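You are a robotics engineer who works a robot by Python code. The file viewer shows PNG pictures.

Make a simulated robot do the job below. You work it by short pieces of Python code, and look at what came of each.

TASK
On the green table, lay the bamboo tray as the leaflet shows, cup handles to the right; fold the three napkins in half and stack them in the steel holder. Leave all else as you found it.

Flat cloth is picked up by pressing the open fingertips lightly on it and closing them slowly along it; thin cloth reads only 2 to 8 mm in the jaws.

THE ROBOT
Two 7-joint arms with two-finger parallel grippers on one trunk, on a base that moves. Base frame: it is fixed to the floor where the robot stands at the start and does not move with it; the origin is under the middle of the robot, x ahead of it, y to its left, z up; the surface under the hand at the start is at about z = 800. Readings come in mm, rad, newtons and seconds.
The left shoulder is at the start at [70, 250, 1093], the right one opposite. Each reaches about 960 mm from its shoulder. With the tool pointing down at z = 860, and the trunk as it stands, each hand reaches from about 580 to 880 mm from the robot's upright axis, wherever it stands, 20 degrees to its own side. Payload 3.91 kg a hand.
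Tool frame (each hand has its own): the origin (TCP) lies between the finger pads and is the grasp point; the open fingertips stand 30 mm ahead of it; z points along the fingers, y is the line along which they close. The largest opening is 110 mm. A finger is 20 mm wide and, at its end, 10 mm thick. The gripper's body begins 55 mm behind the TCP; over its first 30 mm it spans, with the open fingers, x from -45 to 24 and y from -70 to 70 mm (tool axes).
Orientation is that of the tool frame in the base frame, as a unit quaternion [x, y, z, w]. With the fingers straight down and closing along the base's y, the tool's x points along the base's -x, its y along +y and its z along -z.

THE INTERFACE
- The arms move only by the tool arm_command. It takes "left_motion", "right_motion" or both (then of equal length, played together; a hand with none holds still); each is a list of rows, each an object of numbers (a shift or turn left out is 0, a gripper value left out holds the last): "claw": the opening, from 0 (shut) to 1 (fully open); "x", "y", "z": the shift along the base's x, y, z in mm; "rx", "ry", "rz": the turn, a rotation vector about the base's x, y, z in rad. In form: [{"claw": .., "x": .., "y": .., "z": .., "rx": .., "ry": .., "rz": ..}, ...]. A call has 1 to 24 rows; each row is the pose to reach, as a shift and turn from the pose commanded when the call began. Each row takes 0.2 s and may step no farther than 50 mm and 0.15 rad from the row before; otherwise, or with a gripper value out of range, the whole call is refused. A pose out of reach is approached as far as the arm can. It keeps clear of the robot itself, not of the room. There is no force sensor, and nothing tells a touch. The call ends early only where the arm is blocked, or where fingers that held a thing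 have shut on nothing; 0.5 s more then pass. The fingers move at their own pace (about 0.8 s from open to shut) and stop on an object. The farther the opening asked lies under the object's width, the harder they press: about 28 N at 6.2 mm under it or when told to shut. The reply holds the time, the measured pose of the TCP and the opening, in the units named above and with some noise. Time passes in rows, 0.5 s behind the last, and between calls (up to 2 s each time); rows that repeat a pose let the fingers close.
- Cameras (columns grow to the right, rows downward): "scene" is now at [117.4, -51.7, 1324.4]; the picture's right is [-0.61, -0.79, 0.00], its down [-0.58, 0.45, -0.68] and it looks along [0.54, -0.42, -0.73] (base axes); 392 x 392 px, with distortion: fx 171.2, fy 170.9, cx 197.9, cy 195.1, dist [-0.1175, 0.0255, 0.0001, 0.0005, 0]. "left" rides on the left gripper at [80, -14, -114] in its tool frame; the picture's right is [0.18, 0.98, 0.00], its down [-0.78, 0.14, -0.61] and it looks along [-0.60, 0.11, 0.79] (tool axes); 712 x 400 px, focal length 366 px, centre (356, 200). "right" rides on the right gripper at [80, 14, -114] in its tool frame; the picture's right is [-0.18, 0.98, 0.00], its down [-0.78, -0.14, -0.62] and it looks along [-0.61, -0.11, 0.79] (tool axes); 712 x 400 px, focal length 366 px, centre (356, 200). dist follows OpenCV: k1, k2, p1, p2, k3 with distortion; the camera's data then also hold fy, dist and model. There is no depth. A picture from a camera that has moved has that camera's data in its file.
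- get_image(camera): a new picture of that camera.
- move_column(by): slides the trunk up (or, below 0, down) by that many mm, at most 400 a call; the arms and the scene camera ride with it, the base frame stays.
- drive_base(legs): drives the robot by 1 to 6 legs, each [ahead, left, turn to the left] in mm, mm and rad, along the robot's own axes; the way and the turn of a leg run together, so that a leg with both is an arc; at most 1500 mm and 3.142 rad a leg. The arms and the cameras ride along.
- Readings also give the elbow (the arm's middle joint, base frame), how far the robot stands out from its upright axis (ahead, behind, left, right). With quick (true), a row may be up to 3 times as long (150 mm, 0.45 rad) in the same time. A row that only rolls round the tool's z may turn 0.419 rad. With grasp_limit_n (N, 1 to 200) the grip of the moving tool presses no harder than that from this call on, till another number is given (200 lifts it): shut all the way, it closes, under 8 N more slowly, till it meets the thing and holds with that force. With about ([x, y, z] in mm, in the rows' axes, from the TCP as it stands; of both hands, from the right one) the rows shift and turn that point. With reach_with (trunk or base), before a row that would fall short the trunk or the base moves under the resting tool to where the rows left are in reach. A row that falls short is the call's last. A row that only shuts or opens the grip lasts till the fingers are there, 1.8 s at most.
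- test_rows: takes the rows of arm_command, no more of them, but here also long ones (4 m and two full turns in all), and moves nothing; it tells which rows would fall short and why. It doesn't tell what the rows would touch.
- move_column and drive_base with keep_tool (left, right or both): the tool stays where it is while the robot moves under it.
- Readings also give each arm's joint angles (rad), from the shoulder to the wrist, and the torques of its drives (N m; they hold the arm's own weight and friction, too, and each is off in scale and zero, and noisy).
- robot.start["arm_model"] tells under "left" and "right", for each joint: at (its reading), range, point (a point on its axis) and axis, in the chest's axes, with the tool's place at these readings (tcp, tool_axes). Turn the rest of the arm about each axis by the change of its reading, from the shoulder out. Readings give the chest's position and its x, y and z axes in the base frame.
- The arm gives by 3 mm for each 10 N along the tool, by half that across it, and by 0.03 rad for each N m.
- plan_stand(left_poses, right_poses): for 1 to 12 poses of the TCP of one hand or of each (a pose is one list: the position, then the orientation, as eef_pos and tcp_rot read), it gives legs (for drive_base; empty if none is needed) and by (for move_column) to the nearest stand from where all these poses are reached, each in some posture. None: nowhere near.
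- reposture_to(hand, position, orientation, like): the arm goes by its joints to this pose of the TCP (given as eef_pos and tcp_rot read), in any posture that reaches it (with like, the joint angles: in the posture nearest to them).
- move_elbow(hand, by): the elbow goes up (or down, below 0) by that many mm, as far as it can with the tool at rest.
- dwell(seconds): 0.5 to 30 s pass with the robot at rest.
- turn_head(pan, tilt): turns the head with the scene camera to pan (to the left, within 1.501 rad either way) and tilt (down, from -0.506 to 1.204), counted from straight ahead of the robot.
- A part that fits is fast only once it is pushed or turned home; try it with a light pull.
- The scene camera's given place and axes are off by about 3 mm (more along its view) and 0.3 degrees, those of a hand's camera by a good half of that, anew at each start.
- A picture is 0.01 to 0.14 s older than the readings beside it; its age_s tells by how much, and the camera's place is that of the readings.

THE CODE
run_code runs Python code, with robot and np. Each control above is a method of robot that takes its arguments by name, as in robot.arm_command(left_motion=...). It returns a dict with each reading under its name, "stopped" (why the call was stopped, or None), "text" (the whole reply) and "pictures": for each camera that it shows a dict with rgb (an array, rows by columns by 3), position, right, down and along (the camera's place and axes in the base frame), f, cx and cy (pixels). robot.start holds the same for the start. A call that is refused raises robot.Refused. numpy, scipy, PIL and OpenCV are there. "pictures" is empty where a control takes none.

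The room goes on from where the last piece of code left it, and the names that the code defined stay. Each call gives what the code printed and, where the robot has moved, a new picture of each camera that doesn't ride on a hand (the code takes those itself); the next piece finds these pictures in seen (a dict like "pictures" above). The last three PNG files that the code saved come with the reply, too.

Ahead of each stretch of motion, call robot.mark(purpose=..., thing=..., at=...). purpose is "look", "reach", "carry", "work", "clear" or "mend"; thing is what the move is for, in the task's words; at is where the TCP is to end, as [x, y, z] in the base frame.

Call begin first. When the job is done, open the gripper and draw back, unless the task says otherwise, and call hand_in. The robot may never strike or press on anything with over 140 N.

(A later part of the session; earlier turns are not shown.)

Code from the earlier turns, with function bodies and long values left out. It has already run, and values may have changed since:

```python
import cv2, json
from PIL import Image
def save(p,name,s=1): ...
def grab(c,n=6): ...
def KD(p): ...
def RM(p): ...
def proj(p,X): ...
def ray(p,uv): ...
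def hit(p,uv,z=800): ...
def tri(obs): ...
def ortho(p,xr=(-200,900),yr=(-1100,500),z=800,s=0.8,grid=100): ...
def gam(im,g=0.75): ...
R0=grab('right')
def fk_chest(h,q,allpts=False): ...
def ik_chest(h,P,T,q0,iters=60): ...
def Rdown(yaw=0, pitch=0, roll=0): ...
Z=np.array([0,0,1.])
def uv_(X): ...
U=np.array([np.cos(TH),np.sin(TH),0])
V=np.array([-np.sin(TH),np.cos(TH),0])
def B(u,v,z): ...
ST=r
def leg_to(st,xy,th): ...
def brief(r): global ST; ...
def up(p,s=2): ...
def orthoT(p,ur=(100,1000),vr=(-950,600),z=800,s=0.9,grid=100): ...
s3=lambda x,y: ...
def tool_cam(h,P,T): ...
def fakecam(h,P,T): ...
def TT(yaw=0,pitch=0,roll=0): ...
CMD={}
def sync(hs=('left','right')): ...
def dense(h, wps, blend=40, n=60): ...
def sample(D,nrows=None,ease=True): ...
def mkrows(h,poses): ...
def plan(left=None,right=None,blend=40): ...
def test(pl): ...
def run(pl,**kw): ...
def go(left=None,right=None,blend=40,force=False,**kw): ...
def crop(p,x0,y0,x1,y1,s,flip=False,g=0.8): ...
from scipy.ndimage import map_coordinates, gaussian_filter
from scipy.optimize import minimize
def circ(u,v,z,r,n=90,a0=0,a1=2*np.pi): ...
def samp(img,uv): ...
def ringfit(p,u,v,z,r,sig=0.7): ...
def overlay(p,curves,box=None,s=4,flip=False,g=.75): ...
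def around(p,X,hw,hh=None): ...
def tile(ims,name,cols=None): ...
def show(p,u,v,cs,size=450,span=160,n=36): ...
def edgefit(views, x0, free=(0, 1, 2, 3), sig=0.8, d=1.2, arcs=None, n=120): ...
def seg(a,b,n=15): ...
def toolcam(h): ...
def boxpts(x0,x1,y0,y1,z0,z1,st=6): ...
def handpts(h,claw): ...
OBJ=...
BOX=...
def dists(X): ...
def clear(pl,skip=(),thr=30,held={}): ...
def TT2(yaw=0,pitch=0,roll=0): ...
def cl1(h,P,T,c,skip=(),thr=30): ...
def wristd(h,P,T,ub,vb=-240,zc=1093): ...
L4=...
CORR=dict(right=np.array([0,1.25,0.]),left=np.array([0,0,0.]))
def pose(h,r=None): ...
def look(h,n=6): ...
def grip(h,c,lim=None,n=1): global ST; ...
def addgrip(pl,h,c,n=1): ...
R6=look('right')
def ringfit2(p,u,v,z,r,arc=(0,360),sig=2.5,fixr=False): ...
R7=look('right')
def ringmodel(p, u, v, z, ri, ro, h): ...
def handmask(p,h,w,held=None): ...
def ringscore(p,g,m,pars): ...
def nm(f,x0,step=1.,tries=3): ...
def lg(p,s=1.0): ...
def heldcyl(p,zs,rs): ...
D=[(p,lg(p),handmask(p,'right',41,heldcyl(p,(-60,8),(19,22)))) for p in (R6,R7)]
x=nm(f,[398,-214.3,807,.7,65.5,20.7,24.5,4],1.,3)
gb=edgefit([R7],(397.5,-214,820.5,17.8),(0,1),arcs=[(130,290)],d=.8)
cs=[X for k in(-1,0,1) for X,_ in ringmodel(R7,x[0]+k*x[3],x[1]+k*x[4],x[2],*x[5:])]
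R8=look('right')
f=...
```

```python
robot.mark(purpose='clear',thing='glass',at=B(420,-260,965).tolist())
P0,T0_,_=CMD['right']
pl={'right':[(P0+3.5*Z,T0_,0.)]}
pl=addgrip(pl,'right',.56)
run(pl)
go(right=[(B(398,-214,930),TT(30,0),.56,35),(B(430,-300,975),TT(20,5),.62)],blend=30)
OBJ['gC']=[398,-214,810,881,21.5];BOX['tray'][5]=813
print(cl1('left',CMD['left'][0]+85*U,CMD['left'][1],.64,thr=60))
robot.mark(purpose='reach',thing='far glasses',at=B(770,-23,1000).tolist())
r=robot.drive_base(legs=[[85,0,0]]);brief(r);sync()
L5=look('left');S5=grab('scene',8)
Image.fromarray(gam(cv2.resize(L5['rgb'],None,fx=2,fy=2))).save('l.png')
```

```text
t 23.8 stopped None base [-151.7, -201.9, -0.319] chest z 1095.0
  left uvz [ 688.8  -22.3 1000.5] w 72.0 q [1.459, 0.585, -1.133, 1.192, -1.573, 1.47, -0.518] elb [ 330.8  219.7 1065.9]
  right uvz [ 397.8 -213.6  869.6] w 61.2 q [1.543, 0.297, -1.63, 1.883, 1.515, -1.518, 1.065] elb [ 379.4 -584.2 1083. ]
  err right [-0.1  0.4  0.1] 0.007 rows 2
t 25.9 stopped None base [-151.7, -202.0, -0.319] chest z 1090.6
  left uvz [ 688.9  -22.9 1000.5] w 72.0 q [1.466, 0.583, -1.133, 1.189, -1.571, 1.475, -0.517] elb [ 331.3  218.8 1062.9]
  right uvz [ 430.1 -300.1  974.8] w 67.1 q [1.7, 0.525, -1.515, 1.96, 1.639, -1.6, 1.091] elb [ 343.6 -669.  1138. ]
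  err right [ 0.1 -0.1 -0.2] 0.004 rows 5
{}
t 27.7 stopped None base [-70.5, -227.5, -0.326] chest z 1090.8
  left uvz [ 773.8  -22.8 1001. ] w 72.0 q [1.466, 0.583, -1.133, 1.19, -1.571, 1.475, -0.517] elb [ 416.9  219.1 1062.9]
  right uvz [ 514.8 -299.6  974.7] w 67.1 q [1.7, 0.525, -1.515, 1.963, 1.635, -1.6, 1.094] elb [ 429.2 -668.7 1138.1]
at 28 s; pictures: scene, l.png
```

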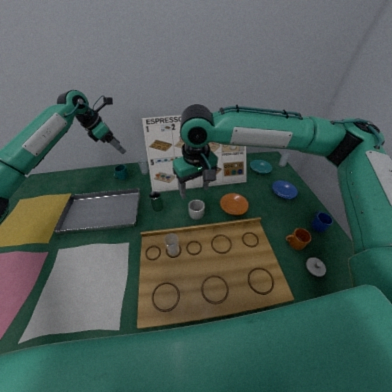

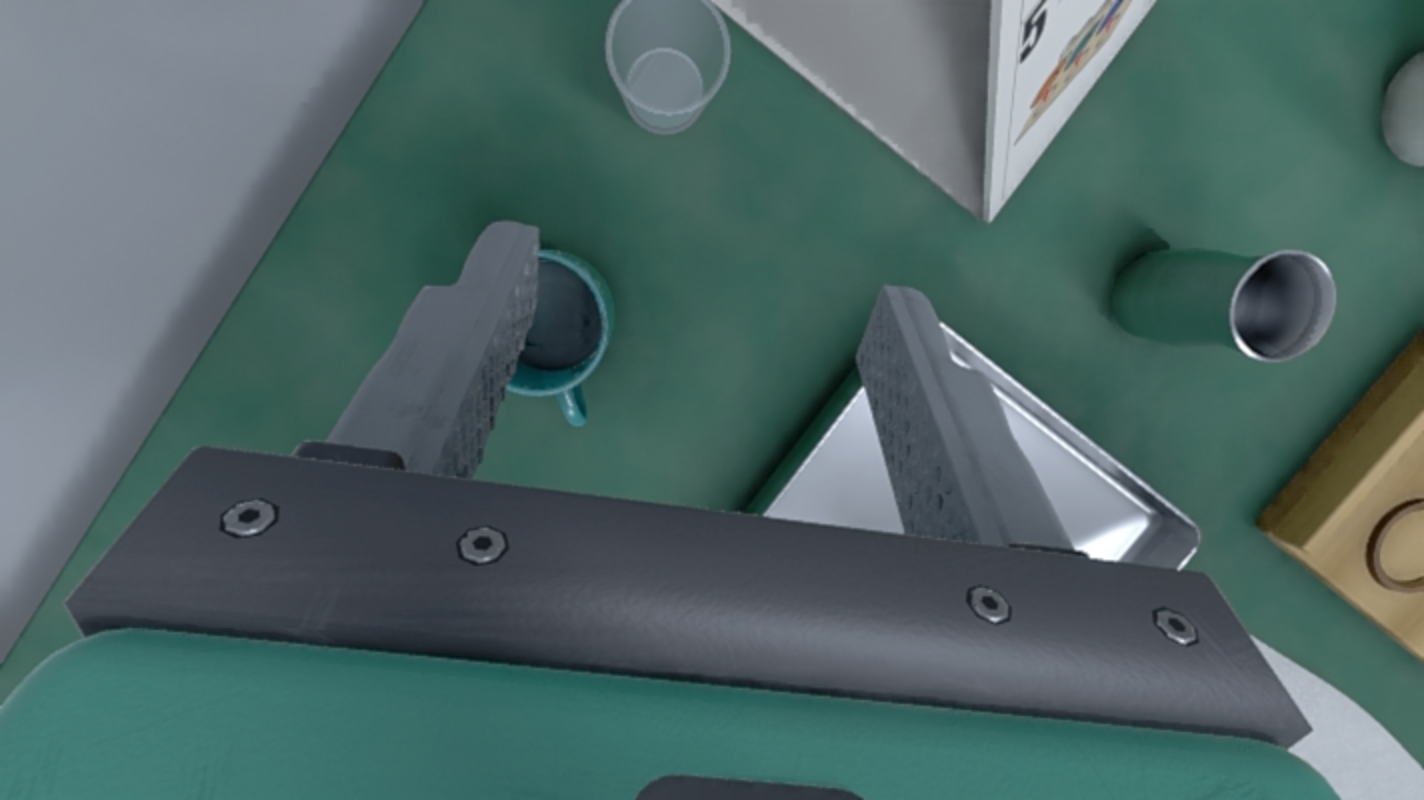

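```python
c0=uv_(hit(L5,[667/2,91/2],800))[0];print(c0)
for z in (796,800,804): print(z,edgefit([L5],(c0[0],c0[1],z,18.3),(0,1,3),d=.8),edgefit([L5],(c0[0],c0[1],z+71,21),(0,1,3),d=.8))
X,e=tri([(L4,np.array([842,101])/2-.25),(L5,np.array([988,221])/2-.25)]);print('leaflet corner',uv_(X),e)
X,e=tri([(L4,np.array([1123,166])/2-.25),(L5,np.array([1283,306])/2-.25)]);print('jug rim',uv_(X),e);jr=uv_(X)[0]
print(edgefit([L4,L5],(*jr,17),d=.8))
print('teal',edgefit([L4,L5],(815,16,855,26),arcs=[None,(60,280)],d=.8))
print('jug foot',uv_(hit(L5,[[1112/2,295/2],[1155/2,250/2],[1155/2,340/2]],800)))
# leaflet edge ray at the top of the picture
d=ray(L5,[992/2,1])[0];n=-.886*U+.464*Z;t=((B(690,0,800)-L5['position'])@n)/(d@n);print(uv_(L5['position']+t*d))
Image.fromarray(orthoT(S5)).save('o.png')
```

```text
[829.9 -92.2 800. ]
796 [831.6 -92.  796.   17.9] [831.  -91.5 867.   21.5]
800 [831.1 -91.3 800.   17.7] [830.4 -90.7 871.   21.1]
804 [830.7 -90.6 804.   17.5] [829.9 -89.8 875.   20.8]
leaflet corner [[ 682.9 -134.3  809.5]] [array([ 0.3, -0.4]), array([-0.3,  0.4])]
jug rim [[ 595.2 -158.2  879.4]] [array([ 0.5, -0.5]), array([-0.6,  0.4])]
[ 595.3 -158.   881.1   19.7]
teal [814.9  15.3 856.8  25.1]
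jug foot [[ 607.3 -148.7  800. ]
 [ 604.8 -177.   800. ]
 [ 574.6 -145.9  800. ]]
[[ 762.4 -136.8  938.3]]
at 28 s; pictures: o.png
```

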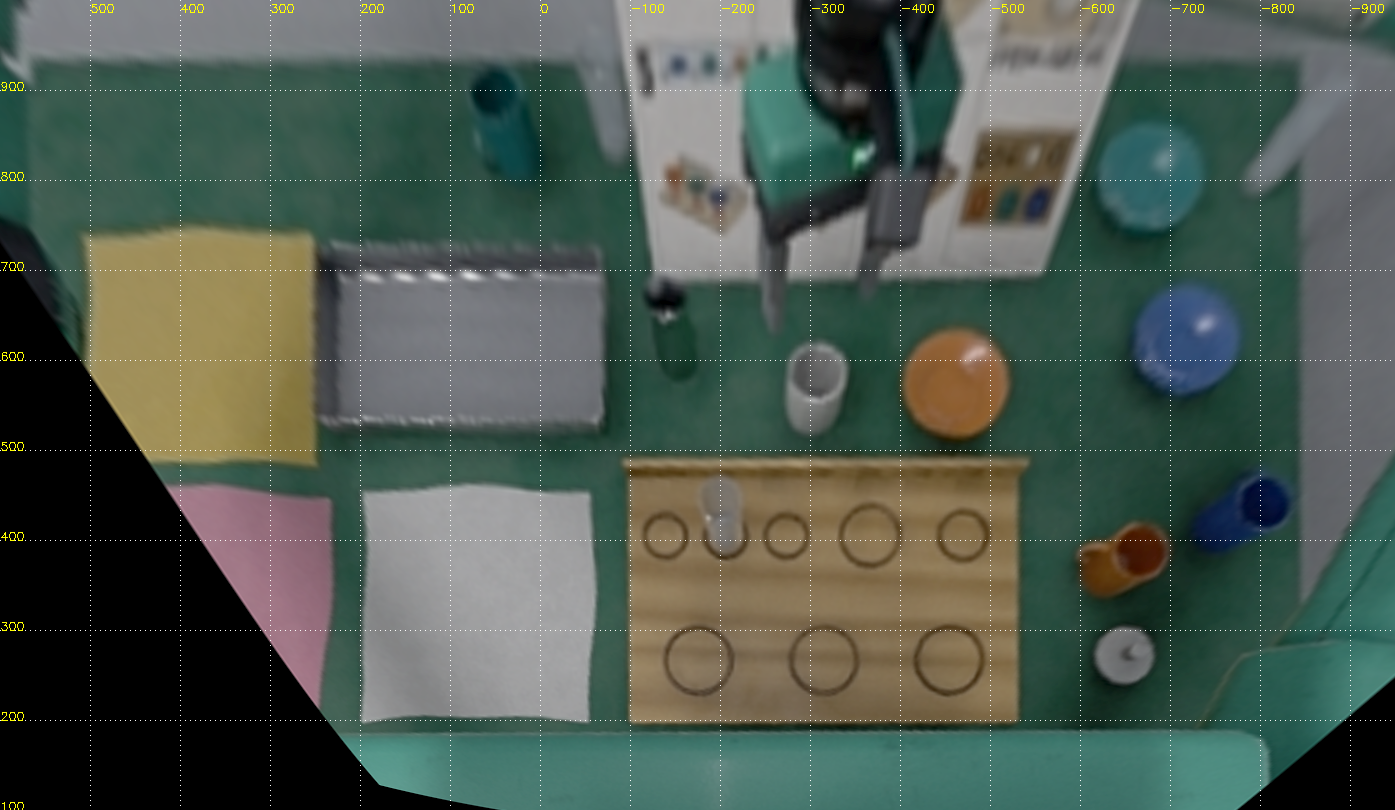

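```python
OBJ['gA']=[831,-91,800,871,21.5];OBJ['cT']=[815,15,800,858,27];OBJ['jug']=[595,-158,800,882,23];OBJ['cO']=[363,-631,800,857,27]
TA=TT2(-66,27);PA=B(830.7,-91,860)
TB=TT(-15,22);PB=B(798,-802,860)
print(cl1('left',PA,TA,.6,('gA',),40),cl1('right',PB,TB,.6,('gB',),40))
pl=plan(left=[(PA-70*TA[:,2],TA,.6)],right=[(B(580,-690,985),TT(-5,15),.62),(PB-80*TB[:,2],TB,.62)],blend=120)
clear(pl);print(test(pl))
pl2=plan(left=[(PA-70*TA[:,2],TA,.6),(PA,TA)],right=[(B(580,-690,985),TT(-5,15),.62),(PB-80*TB[:,2],TB,.62),(PB,TB)],blend=10);print(test(pl2))
pl3=plan(left=[(B(700,0,980),TA),(B(400,-148,900),TT2(-60,27)),(B(400,-148,870),TT2(-60,27))],right=[(B(420,-330,970),TT(40,22)),(B(398,-280,870),TT(45,22))],blend=10);print(test({'left':pl3['left']}),test({'right':pl3['right']}))
```

```text
{'f-table': 29, 'f-foot': 29, 'b-cT': 33, 'b-leaflet': 14} {'f-table': 28}
left 15 rows; {'fing-gA': (29, 14), 'body-leaflet': (21, 14)}
right 15 rows; {}
hands apart 260
every row is in reach
every row is in reach
every row is in reach every row is in reach
at 28 s; pictures: scene
```

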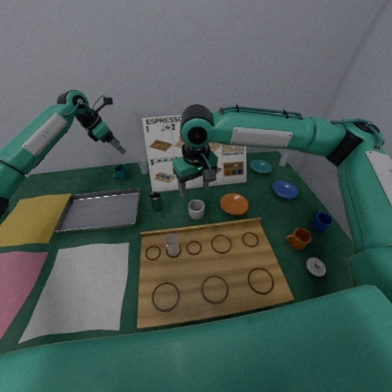

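```python
TA=TT2(-66,33);PA=B(830.7,-91,861)
print(cl1('left',PA,TA,.6,('gA',),40))
pl=plan(left=[(PA-65*TA[:,2],TA,.6)],right=[(B(580,-690,985),TT(-5,15),.62),(PB-80*TB[:,2],TB,.62)],blend=120)
clear(pl);t=test(pl);print(t,test(plan(left=[(PA,TA)])))
robot.mark(purpose='reach',thing='far glasses',at=(PB-80*TB[:,2]).tolist())
run(pl)
L6=look('left');R9=look('right')
def fitglass(p,u,v,z0=800):
    t=edgefit([p],(u,v,z0+71,21.1),(0,1,2),d=.8);b=edgefit([p],(u,v,z0,18.1),(0,1),d=.8);t2=edgefit([p],(u,v,z0+71,21.1),(0,1),d=.8);print('top',t,t2,'bottom',b);return t,b
t,b=fitglass(L6,831,-91)
tile([overlay(L6,[circ(*t,40),circ(*b,40)],None,1),overlay(R9,[circ(798,-802,871,21,40),circ(798,-802,800,18,40)],None,1,True)],'a.png')
```

```text
{'f-table': 30, 'f-foot': 29, 'b-cT': 26, 'b-leaflet': 19}
left 15 rows; {'fing-gA': (25, 14)}
right 15 rows; {}
hands apart 260
every row is in reach every row is in reach
t 31.8 stopped None base [-70.5, -227.5, -0.326] chest z 1088.7
  left uvz [816.2 -60.3 915.5] w 66.1 q [1.353, 0.468, -1.121, 1.004, -1.562, 1.306, -0.712] elb [ 432.6  178.1 1018.9]
  right uvz [ 770.  -793.6  934.3] w 67.1 q [1.595, 0.946, -1.539, 1.061, 1.415, -1.262, 0.394] elb [ 326.6 -799.5 1096.1]
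  err left [-0.1 -1.6 -0. ] 0.003 rows 15
  err right [0.9 0.6 0.1] 0.006 rows 15
top [830.7 -90.  871.1  21.1] [830.7 -90.  871.   21.1] bottom [831.8 -90.3 800.   18.1]
at 32 s; pictures: scene, a.png
```

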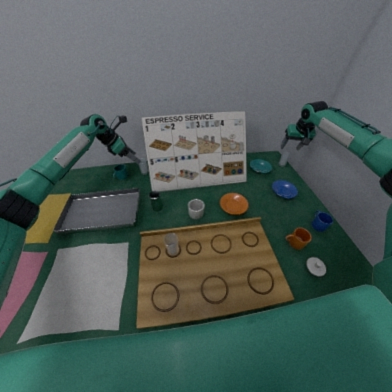

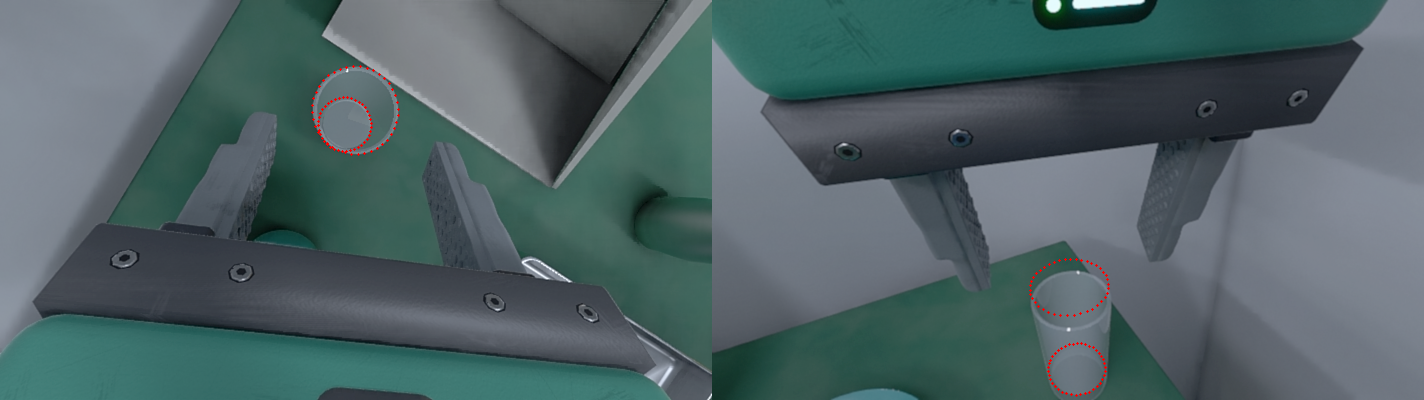

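```python
c0=uv_(hit(R9,[711-(1072-712),399-300],871))[0];print(c0)
t,b=fitglass(R9,c0[0],c0[1])
Image.fromarray(overlay(R9,[circ(*t,40),circ(*b,40)],around(R9,B(c0[0],c0[1],840),80),5,True)).save('a.png')
```

```text
[ 787.1 -798.8  871. ]
top [ 791.4 -799.7  868.3   21.1] [ 788.6 -799.   871.    21.1] bottom [ 793.  -800.4  800.    18.1]
at 32 s; pictures: a.png
```

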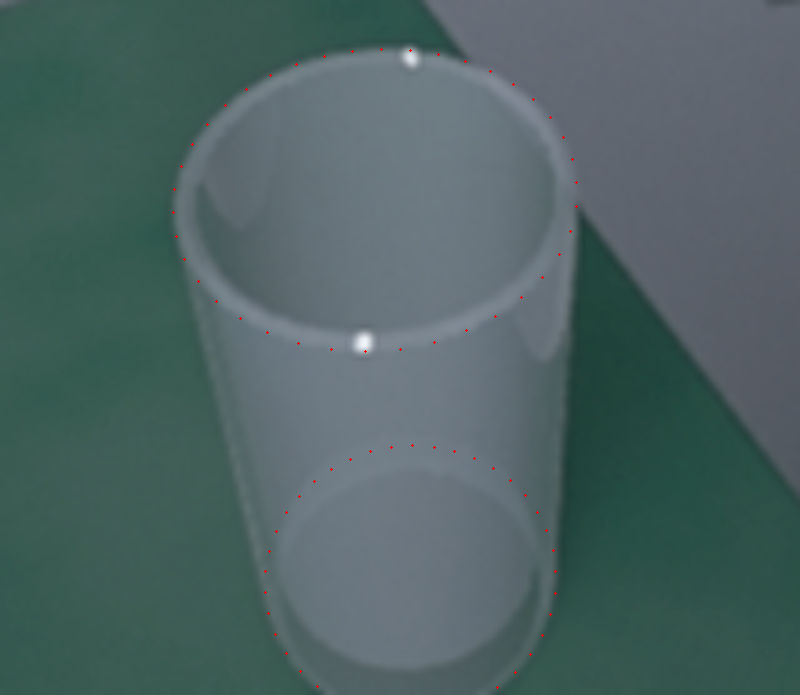

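```python
sync()
PA=B(831,-90.2,861);PB=B(790,-799.5,859)
robot.mark(purpose='reach',thing='far glasses',at=PB.tolist())
pl=addgrip(plan(left=[(PA,TA,.58,30)],right=[(PB,TB,.58,30)]),'both',0)
run(pl,grasp_limit_n=14)
L7=look('left');R10=look('right')
OBJ.pop('gA');OBJ.pop('gB')
def heldpts(h,u,v,z0,z1,r):
    P,T=pose(h);X=np.vstack([circ(u,v,z,r,16) for z in np.linspace(z0,z1,4)]);return (X-P)@T
HL=heldpts('left',831,-90,800,871,20);HR=heldpts('right',790,-799.5,799,870,20)
TA2=TT2(-70,33);TB2=TT(55,22)
pl=plan(left=[(B(815,-55,945),TA),(B(720,0,975),TA),(B(430,-130,965),TA2),(B(400,-148,893),TA2)],right=[(B(775,-795,950),TB),(B(570,-670,965),TT(15,22)),(B(420,-330,960),TB2),(B(398,-280,892),TB2)],blend=60)
clear(pl,held=dict(left=HL,right=HR));print(test(pl))
t1=edgefit([L7],(831,-90,871,21.1),(0,1,2),d=.8);t2=edgefit([R10],(790,-799.5,869,21.1),(0,1,2),d=.8);print(t1,t2)
tile([overlay(L7,[circ(*t1,40)],None,1),overlay(R10,[circ(*t2,40)],None,1,True)],'a.png')
```

```text
t 34.6 stopped None base [-70.5, -227.5, -0.326] chest z 1090.5
  left uvz [831.1 -89.8 860.4] w 40.9 q [1.302, 0.379, -1.14, 0.89, -1.583, 1.222, -0.77] elb [440.8 145.  998.2]
  right uvz [ 790.3 -799.1  859.3] w 40.3 q [1.484, 0.876, -1.553, 0.929, 1.426, -1.131, 0.356] elb [ 347.8 -780.8 1067.1]
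  err left [ 0.1  0.4 -0.6] 0.003 rows 5
  err right [0.3 0.4 0.3] 0.005 rows 5
left 19 rows; {'fing-gC': (18, 18), 'body-leaflet': (23, 0), 'held-cT': (30, 2), 'held-gC': (24, 18), 'held-table': (8, 0), 'held-tray': (20, 18), 'held-foot': (24, 0)}
right 19 rows; {'fing-gC': (22, 18), 'held-gC': (25, 18), 'held-table': (9, 0), 'held-tray': (19, 18)}
hands apart 79
every row is in reach
[831.7 -88.7 871.3  21.1] [ 792.9 -799.9  867.9   21.1]
at 35 s; pictures: scene, a.png
```

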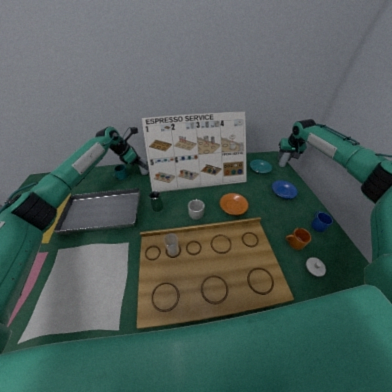

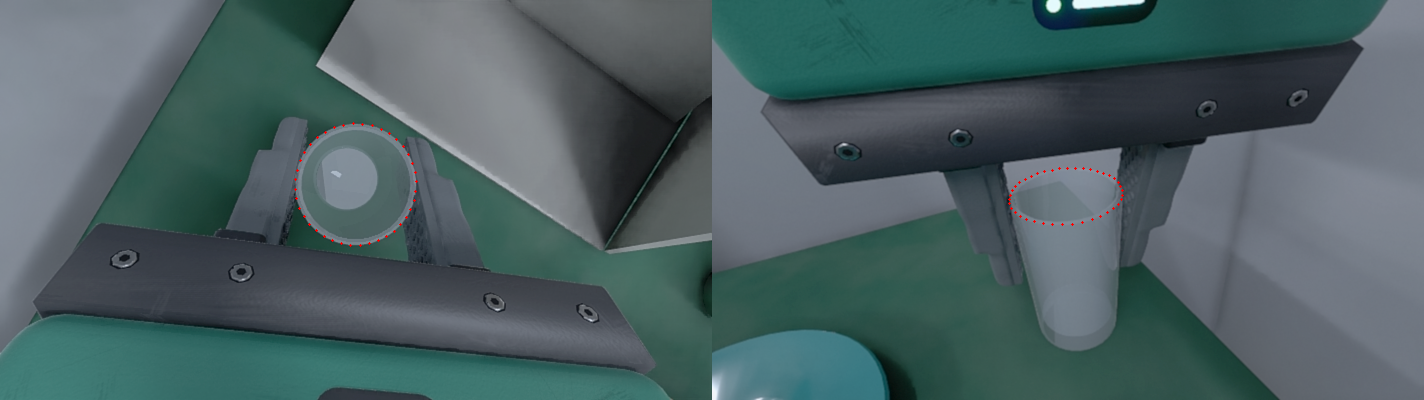

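```python
sync()
robot.mark(purpose='carry',thing='glasses',at=B(398,-280,895).tolist())
pl=plan(left=[(B(818,-60,950),TA),(B(720,0,975),TA),(B(470,-50,950),TA2),(B(398,-92,915),TA2)],right=[(B(775,-795,950),TB),(B(570,-670,965),TT(15,22)),(B(420,-330,960),TB2),(B(398,-280,892),TB2)],blend=60)
clear(pl,held=dict(left=HL,right=HR));t=test(pl);print(t);assert 'every row' in t
run(pl)
L8=look('left');R11=look('right')
tile([overlay(L8,[circ(400,-148,812,23,40)],None,2),overlay(R11,[circ(398,-280,812,23,40)],None,2,True)],'a.png',1)
```

```text
left 19 rows; {'body-leaflet': (22, 1), 'held-table': (7, 0), 'held-foot': (23, 0)}
right 19 rows; {'fing-gC': (22, 18), 'held-gC': (25, 18), 'held-table': (10, 0), 'held-tray': (19, 18)}
hands apart 129
every row is in reach
t 39.5 stopped None base [-70.5, -227.5, -0.326] chest z 1090.5
  left uvz [397.8 -91.4 915.2] w 40.9 q [1.107, 1.07, -1.115, 2.491, -1.751, 1.197, 0.141] elb [ 262.8  356.  1005.8]
  right uvz [ 397.7 -280.8  892.5] w 40.3 q [1.534, 0.63, -1.609, 2.41, 1.206, -1.299, 0.867] elb [ 410.8 -705.6 1077.9]
  err left [-0.2  0.6  0.2] 0.001 rows 19
  err right [-0.3 -0.8  0.5] 0.007 rows 19
at 40 s; pictures: scene, a.png
```

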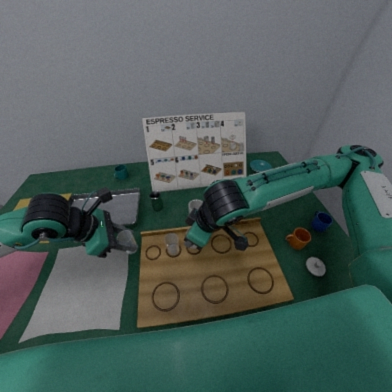

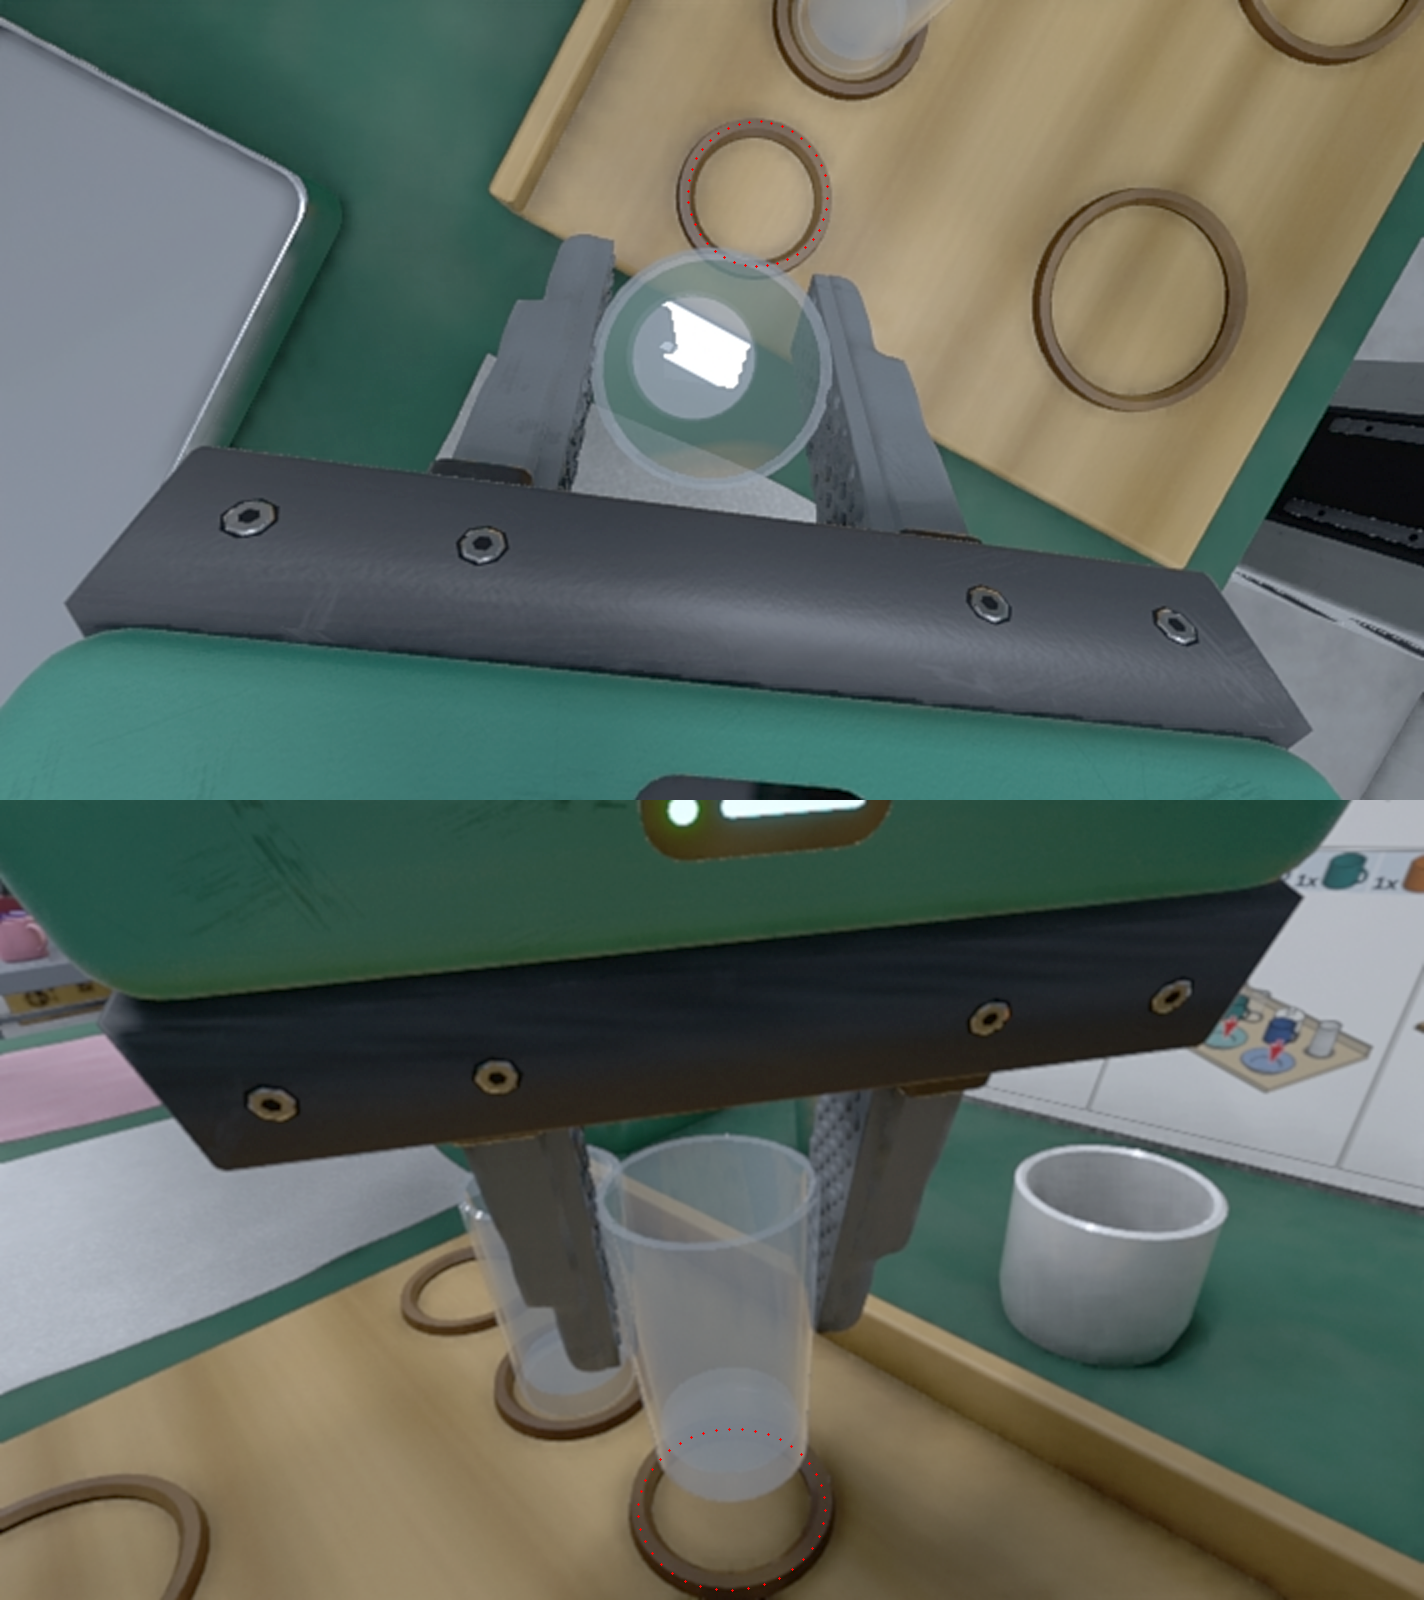

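```python
def fitrings(p,m,lst,z=810,freez=True):
    # lst: (u,v,r_mid) with fixed relative layout; fits shift and height
    g=lg(p)
    f=lambda x:-sum(ringscore(p,g,m,(u+x[0],v+x[1],x[2] if freez else z,r-2.85,r+2.85,3.8)) for u,v,r in lst)
    x=nm(f,[0,0,z],1.5,3);return x,-f(x)
RG=[(398.4,-148.8,22.6),(398.1,-214.5,22.6),(397.8,-280.2,22.6),(398.2,-371,31.5),(398.6,-472.5,25.1),(262.5,-184.5,35.7),(263,-320.5,35.7),(263.3,-457,35.7)]
mL=handmask(L8,'left',41,heldcyl(L8,(-60,12),(19,22)));mR=handmask(R11,'right',41,heldcyl(R11,(-60,12),(19,22)))
for i in (0,1,5,6): print('L ring',i,fitrings(L8,mL,[RG[i]],810,False),fitrings(L8,mL,[RG[i]]))
print('L all',fitrings(L8,mL,[RG[i] for i in (0,1,5,6)]))
for i in (0,1,2): print('R ring',i,fitrings(R11,mR,[RG[i]],810,False),fitrings(R11,mR,[RG[i]]))
print('R all',fitrings(R11,mR,RG[:3]))
cl=uv_(L8['P'])[0];cr=uv_(R11['P'])[0]
tl=edgefit([L8],(cl[0],cl[1],cl[2]+11,21.1),(0,1,2),d=.8);bl=edgefit([L8],(cl[0],cl[1],cl[2]-60,18.1),(0,1),d=.8)
tr=edgefit([R11],(cr[0],cr[1],cr[2]+10,21.1),(0,1,2),d=.8);br=edgefit([R11],(cr[0],cr[1],tr[2]-71,18.1),(0,1),arcs=[(150,320)],d=.8)
print(cl,tl,bl);print(cr,tr,br)
tile([overlay(L8,[circ(*tl,40),circ(*bl,40)],(260,100,440,260),5),overlay(R11,[circ(*tr,40),circ(*br,40)],(270,0,430,250),4,True)],'a.png')
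```

```text
L ring 0 (array([  2.07,   2.92, 807.2 ]), np.float64(44.03082805831616)) (array([  2.03,   3.25, 810.97]), np.float64(44.099754812690605))
L ring 1 (array([  5.27,   7.29, 803.39]), np.float64(16.779676843201404)) (array([  0.82,   4.72, 802.75]), np.float64(17.081454168955975))
L ring 5 (array([  3.45,   2.06, 805.29]), np.float64(63.14468227712155)) (array([  3.91,   2.33, 810.83]), np.float64(63.39937607852903))
L ring 6 (array([  4.13,   1.88, 805.31]), np.float64(17.950344831181035)) (array([  0.33,  -2.53, 804.27]), np.float64(18.359277827642718))
L all (array([  2.41,   1.76, 808.69]), np.float64(144.15989473931805))
R ring 0 (array([  0.84,  -0.08, 808.39]), np.float64(34.10345378908312)) (array([  0.99,   0.67, 809.47]), np.float64(34.11808647718258))
R ring 1 (array([  0.67,   0.07, 811.01]), np.float64(27.532073480276495)) (array([  1.77,   3.  , 806.82]), np.float64(28.230936448118133))
R ring 2 (array([  0.58,   0.44, 809.85]), np.float64(30.049996906801184)) (array([  0.89,   0.81, 809.22]), np.float64(30.150784296429343))
R all (array([  0.83,   0.61, 809.51]), np.float64(91.34325543287187))
[397.8 -91.4 915.2] [398.7 -90.8 926.   21.1] [398.1 -92.2 855.2  18.1]
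[ 397.7 -280.8  892.5] [ 400.3 -277.   900.3   21.1] [ 401.9 -277.4  829.3   18.1]
at 40 s; pictures: a.png
```

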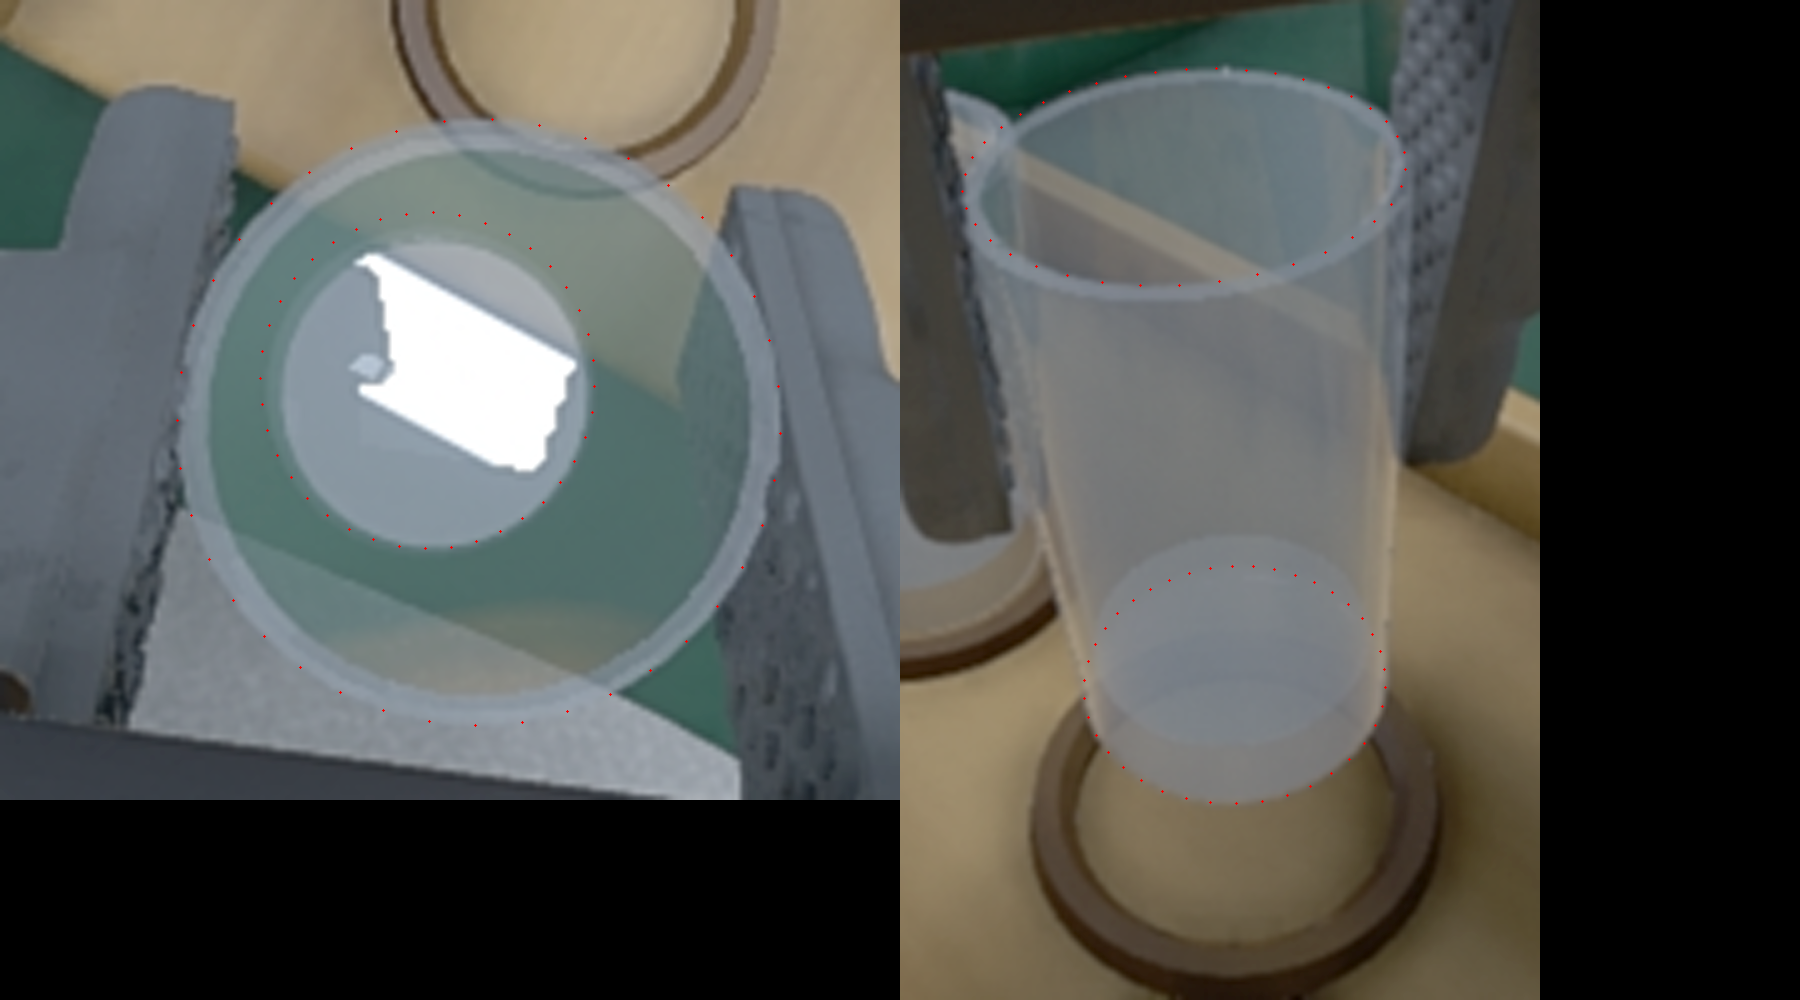

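```python
print(edgefit([R11],(400,-279,832,18.2),(0,1),arcs=[(150,320)],d=.8))
sync()
robot.mark(purpose='carry',thing='glasses',at=B(395.8,-281,869).tolist())
pl=plan(left=[(B(399.7,-146.1,897),TA2,0,25),(B(399.7,-146.1,869),TA2,0,8)],right=[(B(395.8,-281,884),TB2,0,8),(B(395.8,-281,869),TB2,0,5)],blend=10)
clear(pl,thr=15)
run(pl)
print(ST['left_joint torques'],ST['right_joint torques'])
L9=look('left');R12=look('right')
tile([overlay(L9,[],(260,100,440,260),5),overlay(R12,[],(270,0,430,250),4,True)],'a.png')
```

```text
[ 400.7 -278.7  832.    18.2]
left 7 rows; {}
right 7 rows; {}
hands apart 79
t 41.3 stopped None base [-70.5, -227.5, -0.326] chest z 1090.7
  left uvz [ 399.7 -146.8  870.6] w 40.9 q [1.037, 0.878, -1.215, 2.45, -1.988, 1.225, 0.267] elb [309.1 309.4 959.9]
  right uvz [ 395.3 -281.5  870.8] w 40.3 q [1.489, 0.632, -1.641, 2.407, 1.143, -1.283, 0.869] elb [ 410.  -705.9 1062.1]
  err left [-0.  -0.7  1.6] 0.003 rows 7
  err right [-0.5 -0.5  1.8] 0.002 rows 7
[12.19, 3.45, 5.05, 3.78, 0.05, -0.53, 0.26] [13.64, 0.13, 7.59, 3.36, 0.02, 0.31, -0.17]
at 41 s; pictures: scene, a.png
```

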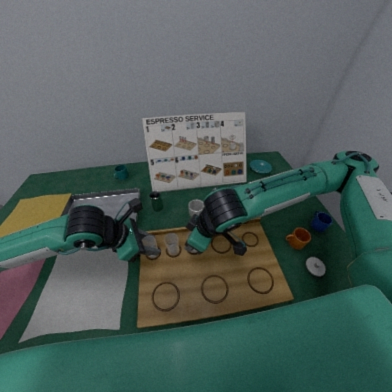

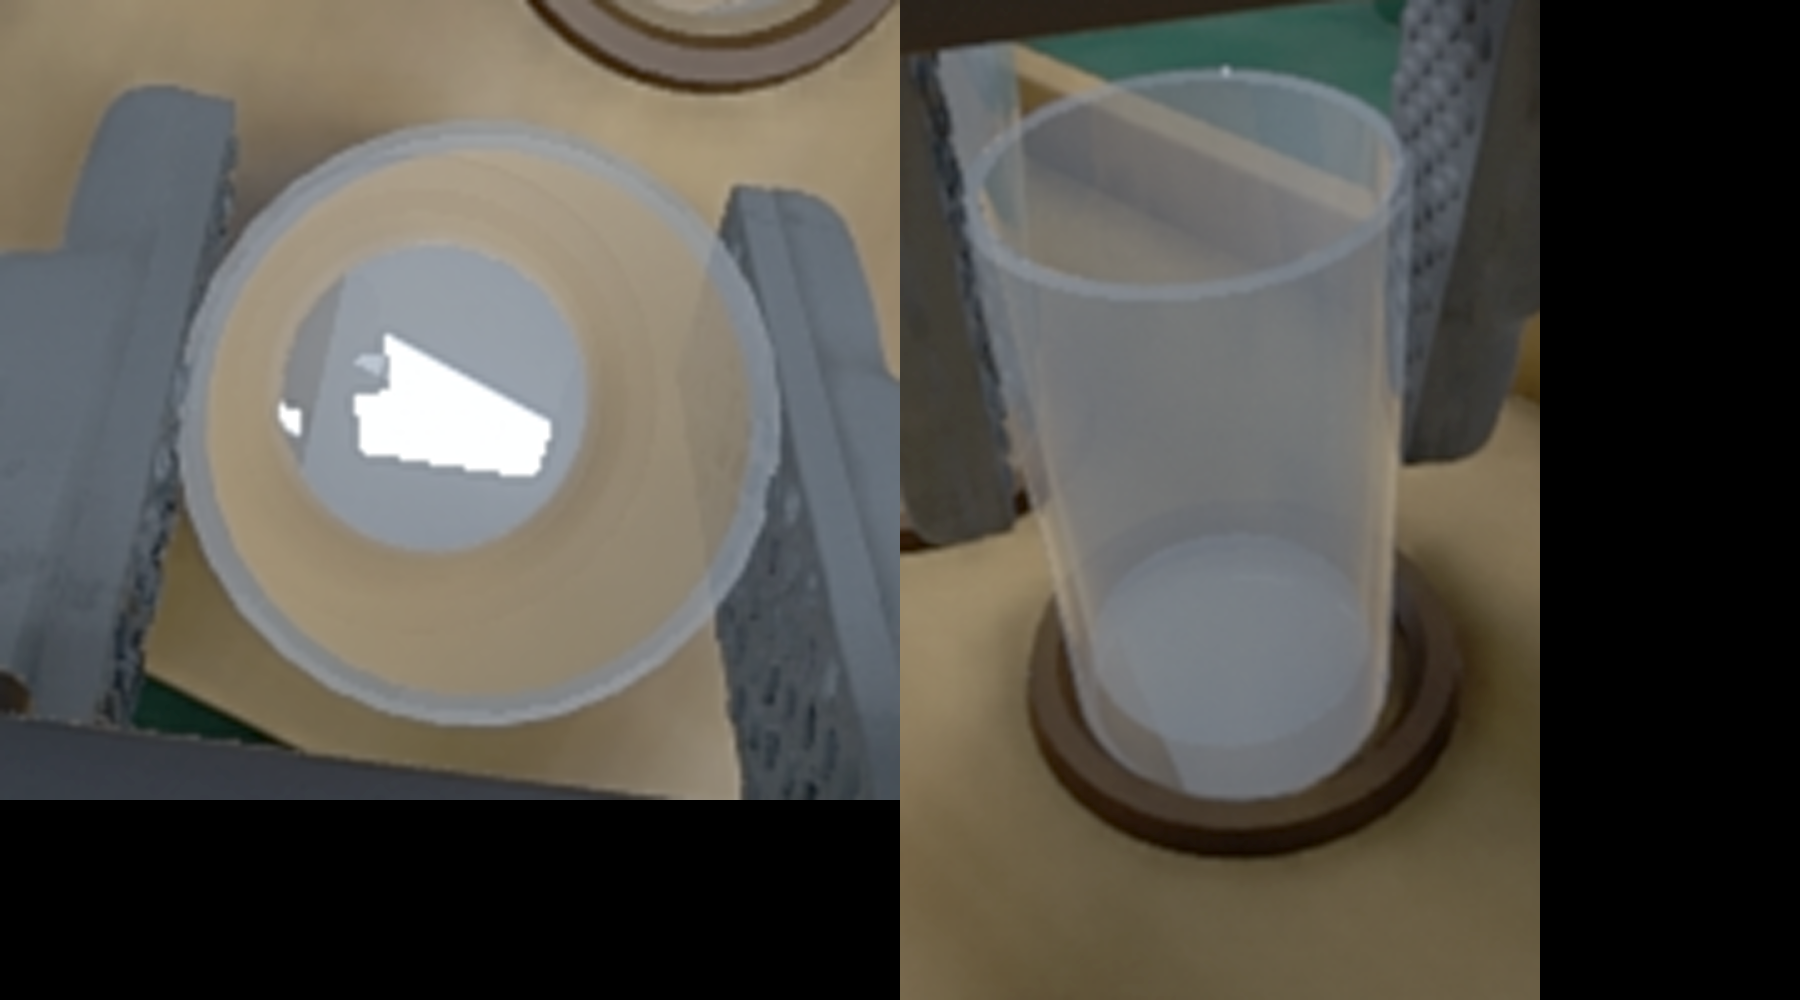

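```python
robot.mark(purpose='clear',thing='glasses',at=B(385,-305,940).tolist())
pl={h:[(CMD[h][0]+1*Z,CMD[h][1],.56)] for h in('left','right')}
run(pl)
OBJ['gA']=[399,-148,810,881,21.5];OBJ['gB']=[398,-280,810,881,21.5]
TJ=TT2(-65,15);PJ=B(595,-158,857);TW=TT(45,10);PW=B(541,-309,850)
pl=plan(left=[(B(392,-128,935),TA2,.56,35),(B(480,-130,965),TT2(-68,24),.6),(PJ-90*TJ[:,2],TJ,.62)],right=[(B(386,-296,938),TB2,.56,35),(B(460,-315,950),TT(50,15),.7),(PW-80*TW[:,2],TW,.78)],blend=40)
clear(pl,thr=20);t=test(pl);print(t);assert 'every row' in t
robot.mark(purpose='reach',thing='jug and sugar bowl',at=(PW-80*TW[:,2]).tolist())
run(pl)
L10=look('left');R13=look('right')
tile([overlay(L10,[circ(595,-158,881,19.7,40),circ(595,-158,800,20,40)],None,2),overlay(R13,[circ(541,-309,854,29,40),circ(541,-309,800,26,40)],None,2,True)],'a.png',1)
```

```text
t 42.0 stopped None base [-70.5, -227.5, -0.326] chest z 1090.5
  left uvz [ 400.6 -146.8  870.7] w 61.7 q [1.038, 0.878, -1.213, 2.449, -1.986, 1.225, 0.265] elb [310.1 309.8 960. ]
  right uvz [ 395.4 -281.5  868.9] w 61.4 q [1.485, 0.632, -1.642, 2.407, 1.14, -1.281, 0.871] elb [ 409.9 -706.  1061. ]
  err left [ 0.9 -0.7  0.7] 0.003 rows 1
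  err right [-0.4 -0.5 -1.1] 0.002 rows 1
left 8 rows; {'fing-gC': (20, 0), 'fing-gA': (8, 0)}
right 8 rows; {'fing-gC': (16, 0), 'fing-gB': (8, 0)}
hands apart 68
every row is in reach
t 44.9 stopped None base [-70.5, -227.5, -0.326] chest z 1089.7
  left uvz [ 585.7 -138.   944.3] w 67.9 q [1.381, 0.616, -1.22, 1.841, -1.676, 1.576, 0.042] elb [ 407.   229.6 1033. ]
  right uvz [ 530.6 -318.3  927.4] w 86.6 q [1.641, 0.618, -1.578, 1.995, 1.538, -1.431, 0.599] elb [ 413.8 -701.6 1113. ]
  err left [ 0.5 -1.1  0.4] 0.005 rows 8
  err right [-0.6  0.5 -1.4] 0.004 rows 8
at 45 s; pictures: scene, a.png
```

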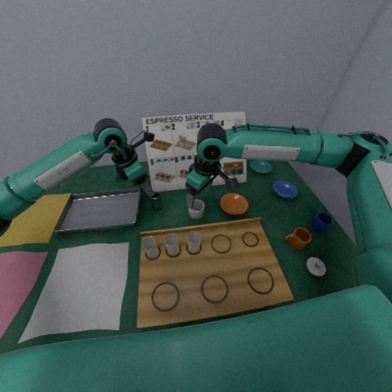

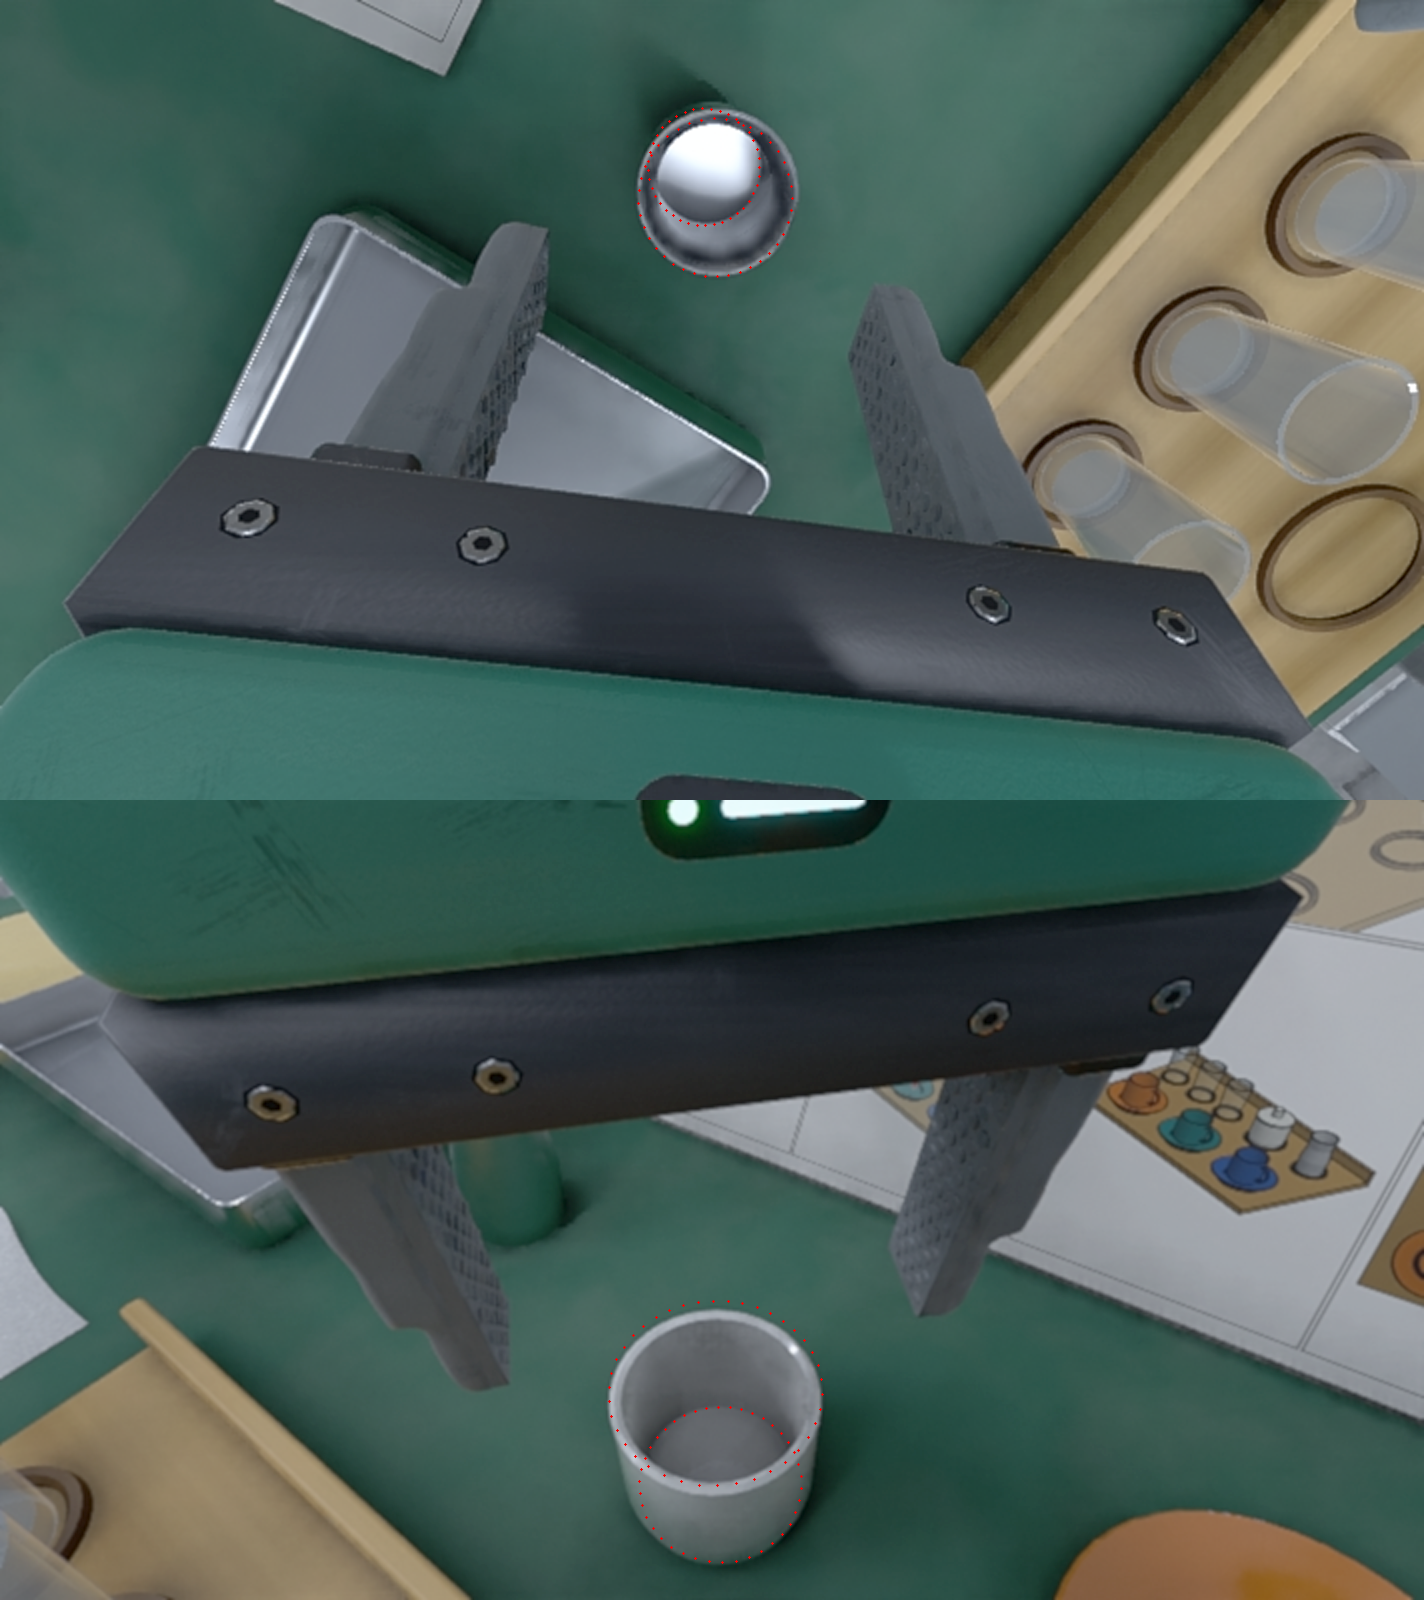

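```python
j=edgefit([L10,L5,L4],(595,-158.5,881,19.9),d=.8);print('jug',j,edgefit([L10],(595,-158.5,j[2],19.9),(0,1,3),d=.8))
w=edgefit([R11,R13],(541,-309,851,29.3),d=.8);print('bowl',w,edgefit([R13],(541,-309,w[2],29.3),(0,1,3),d=.8),edgefit([R13],(541,-309,800,26),(0,1,3),arcs=[(150,300)],d=.8))
tile([overlay(p,[circ(*w,60),circ(w[0],w[1],800,26.5,60),circ(w[0],w[1],806,w[3],60)],around(p,B(w[0],w[1],828),75),5,True) for p in (R11,R13)]+[overlay(p,[circ(*j,60),circ(j[0],j[1],800,20,60),circ(j[0],j[1],835,22,60)],around(p,B(j[0],j[1],840),75),5,True) for p in (L5,R0)],'a.png',2)
```

```text
jug [ 594.8 -158.3  880.7   20. ] [ 596.1 -158.6  880.7   19.9]
bowl [ 540.6 -309.3  849.7   29.3] [ 540.7 -308.8  849.7   29.3] [ 543.2 -306.9  800.    29.2]
at 45 s; pictures: a.png
```

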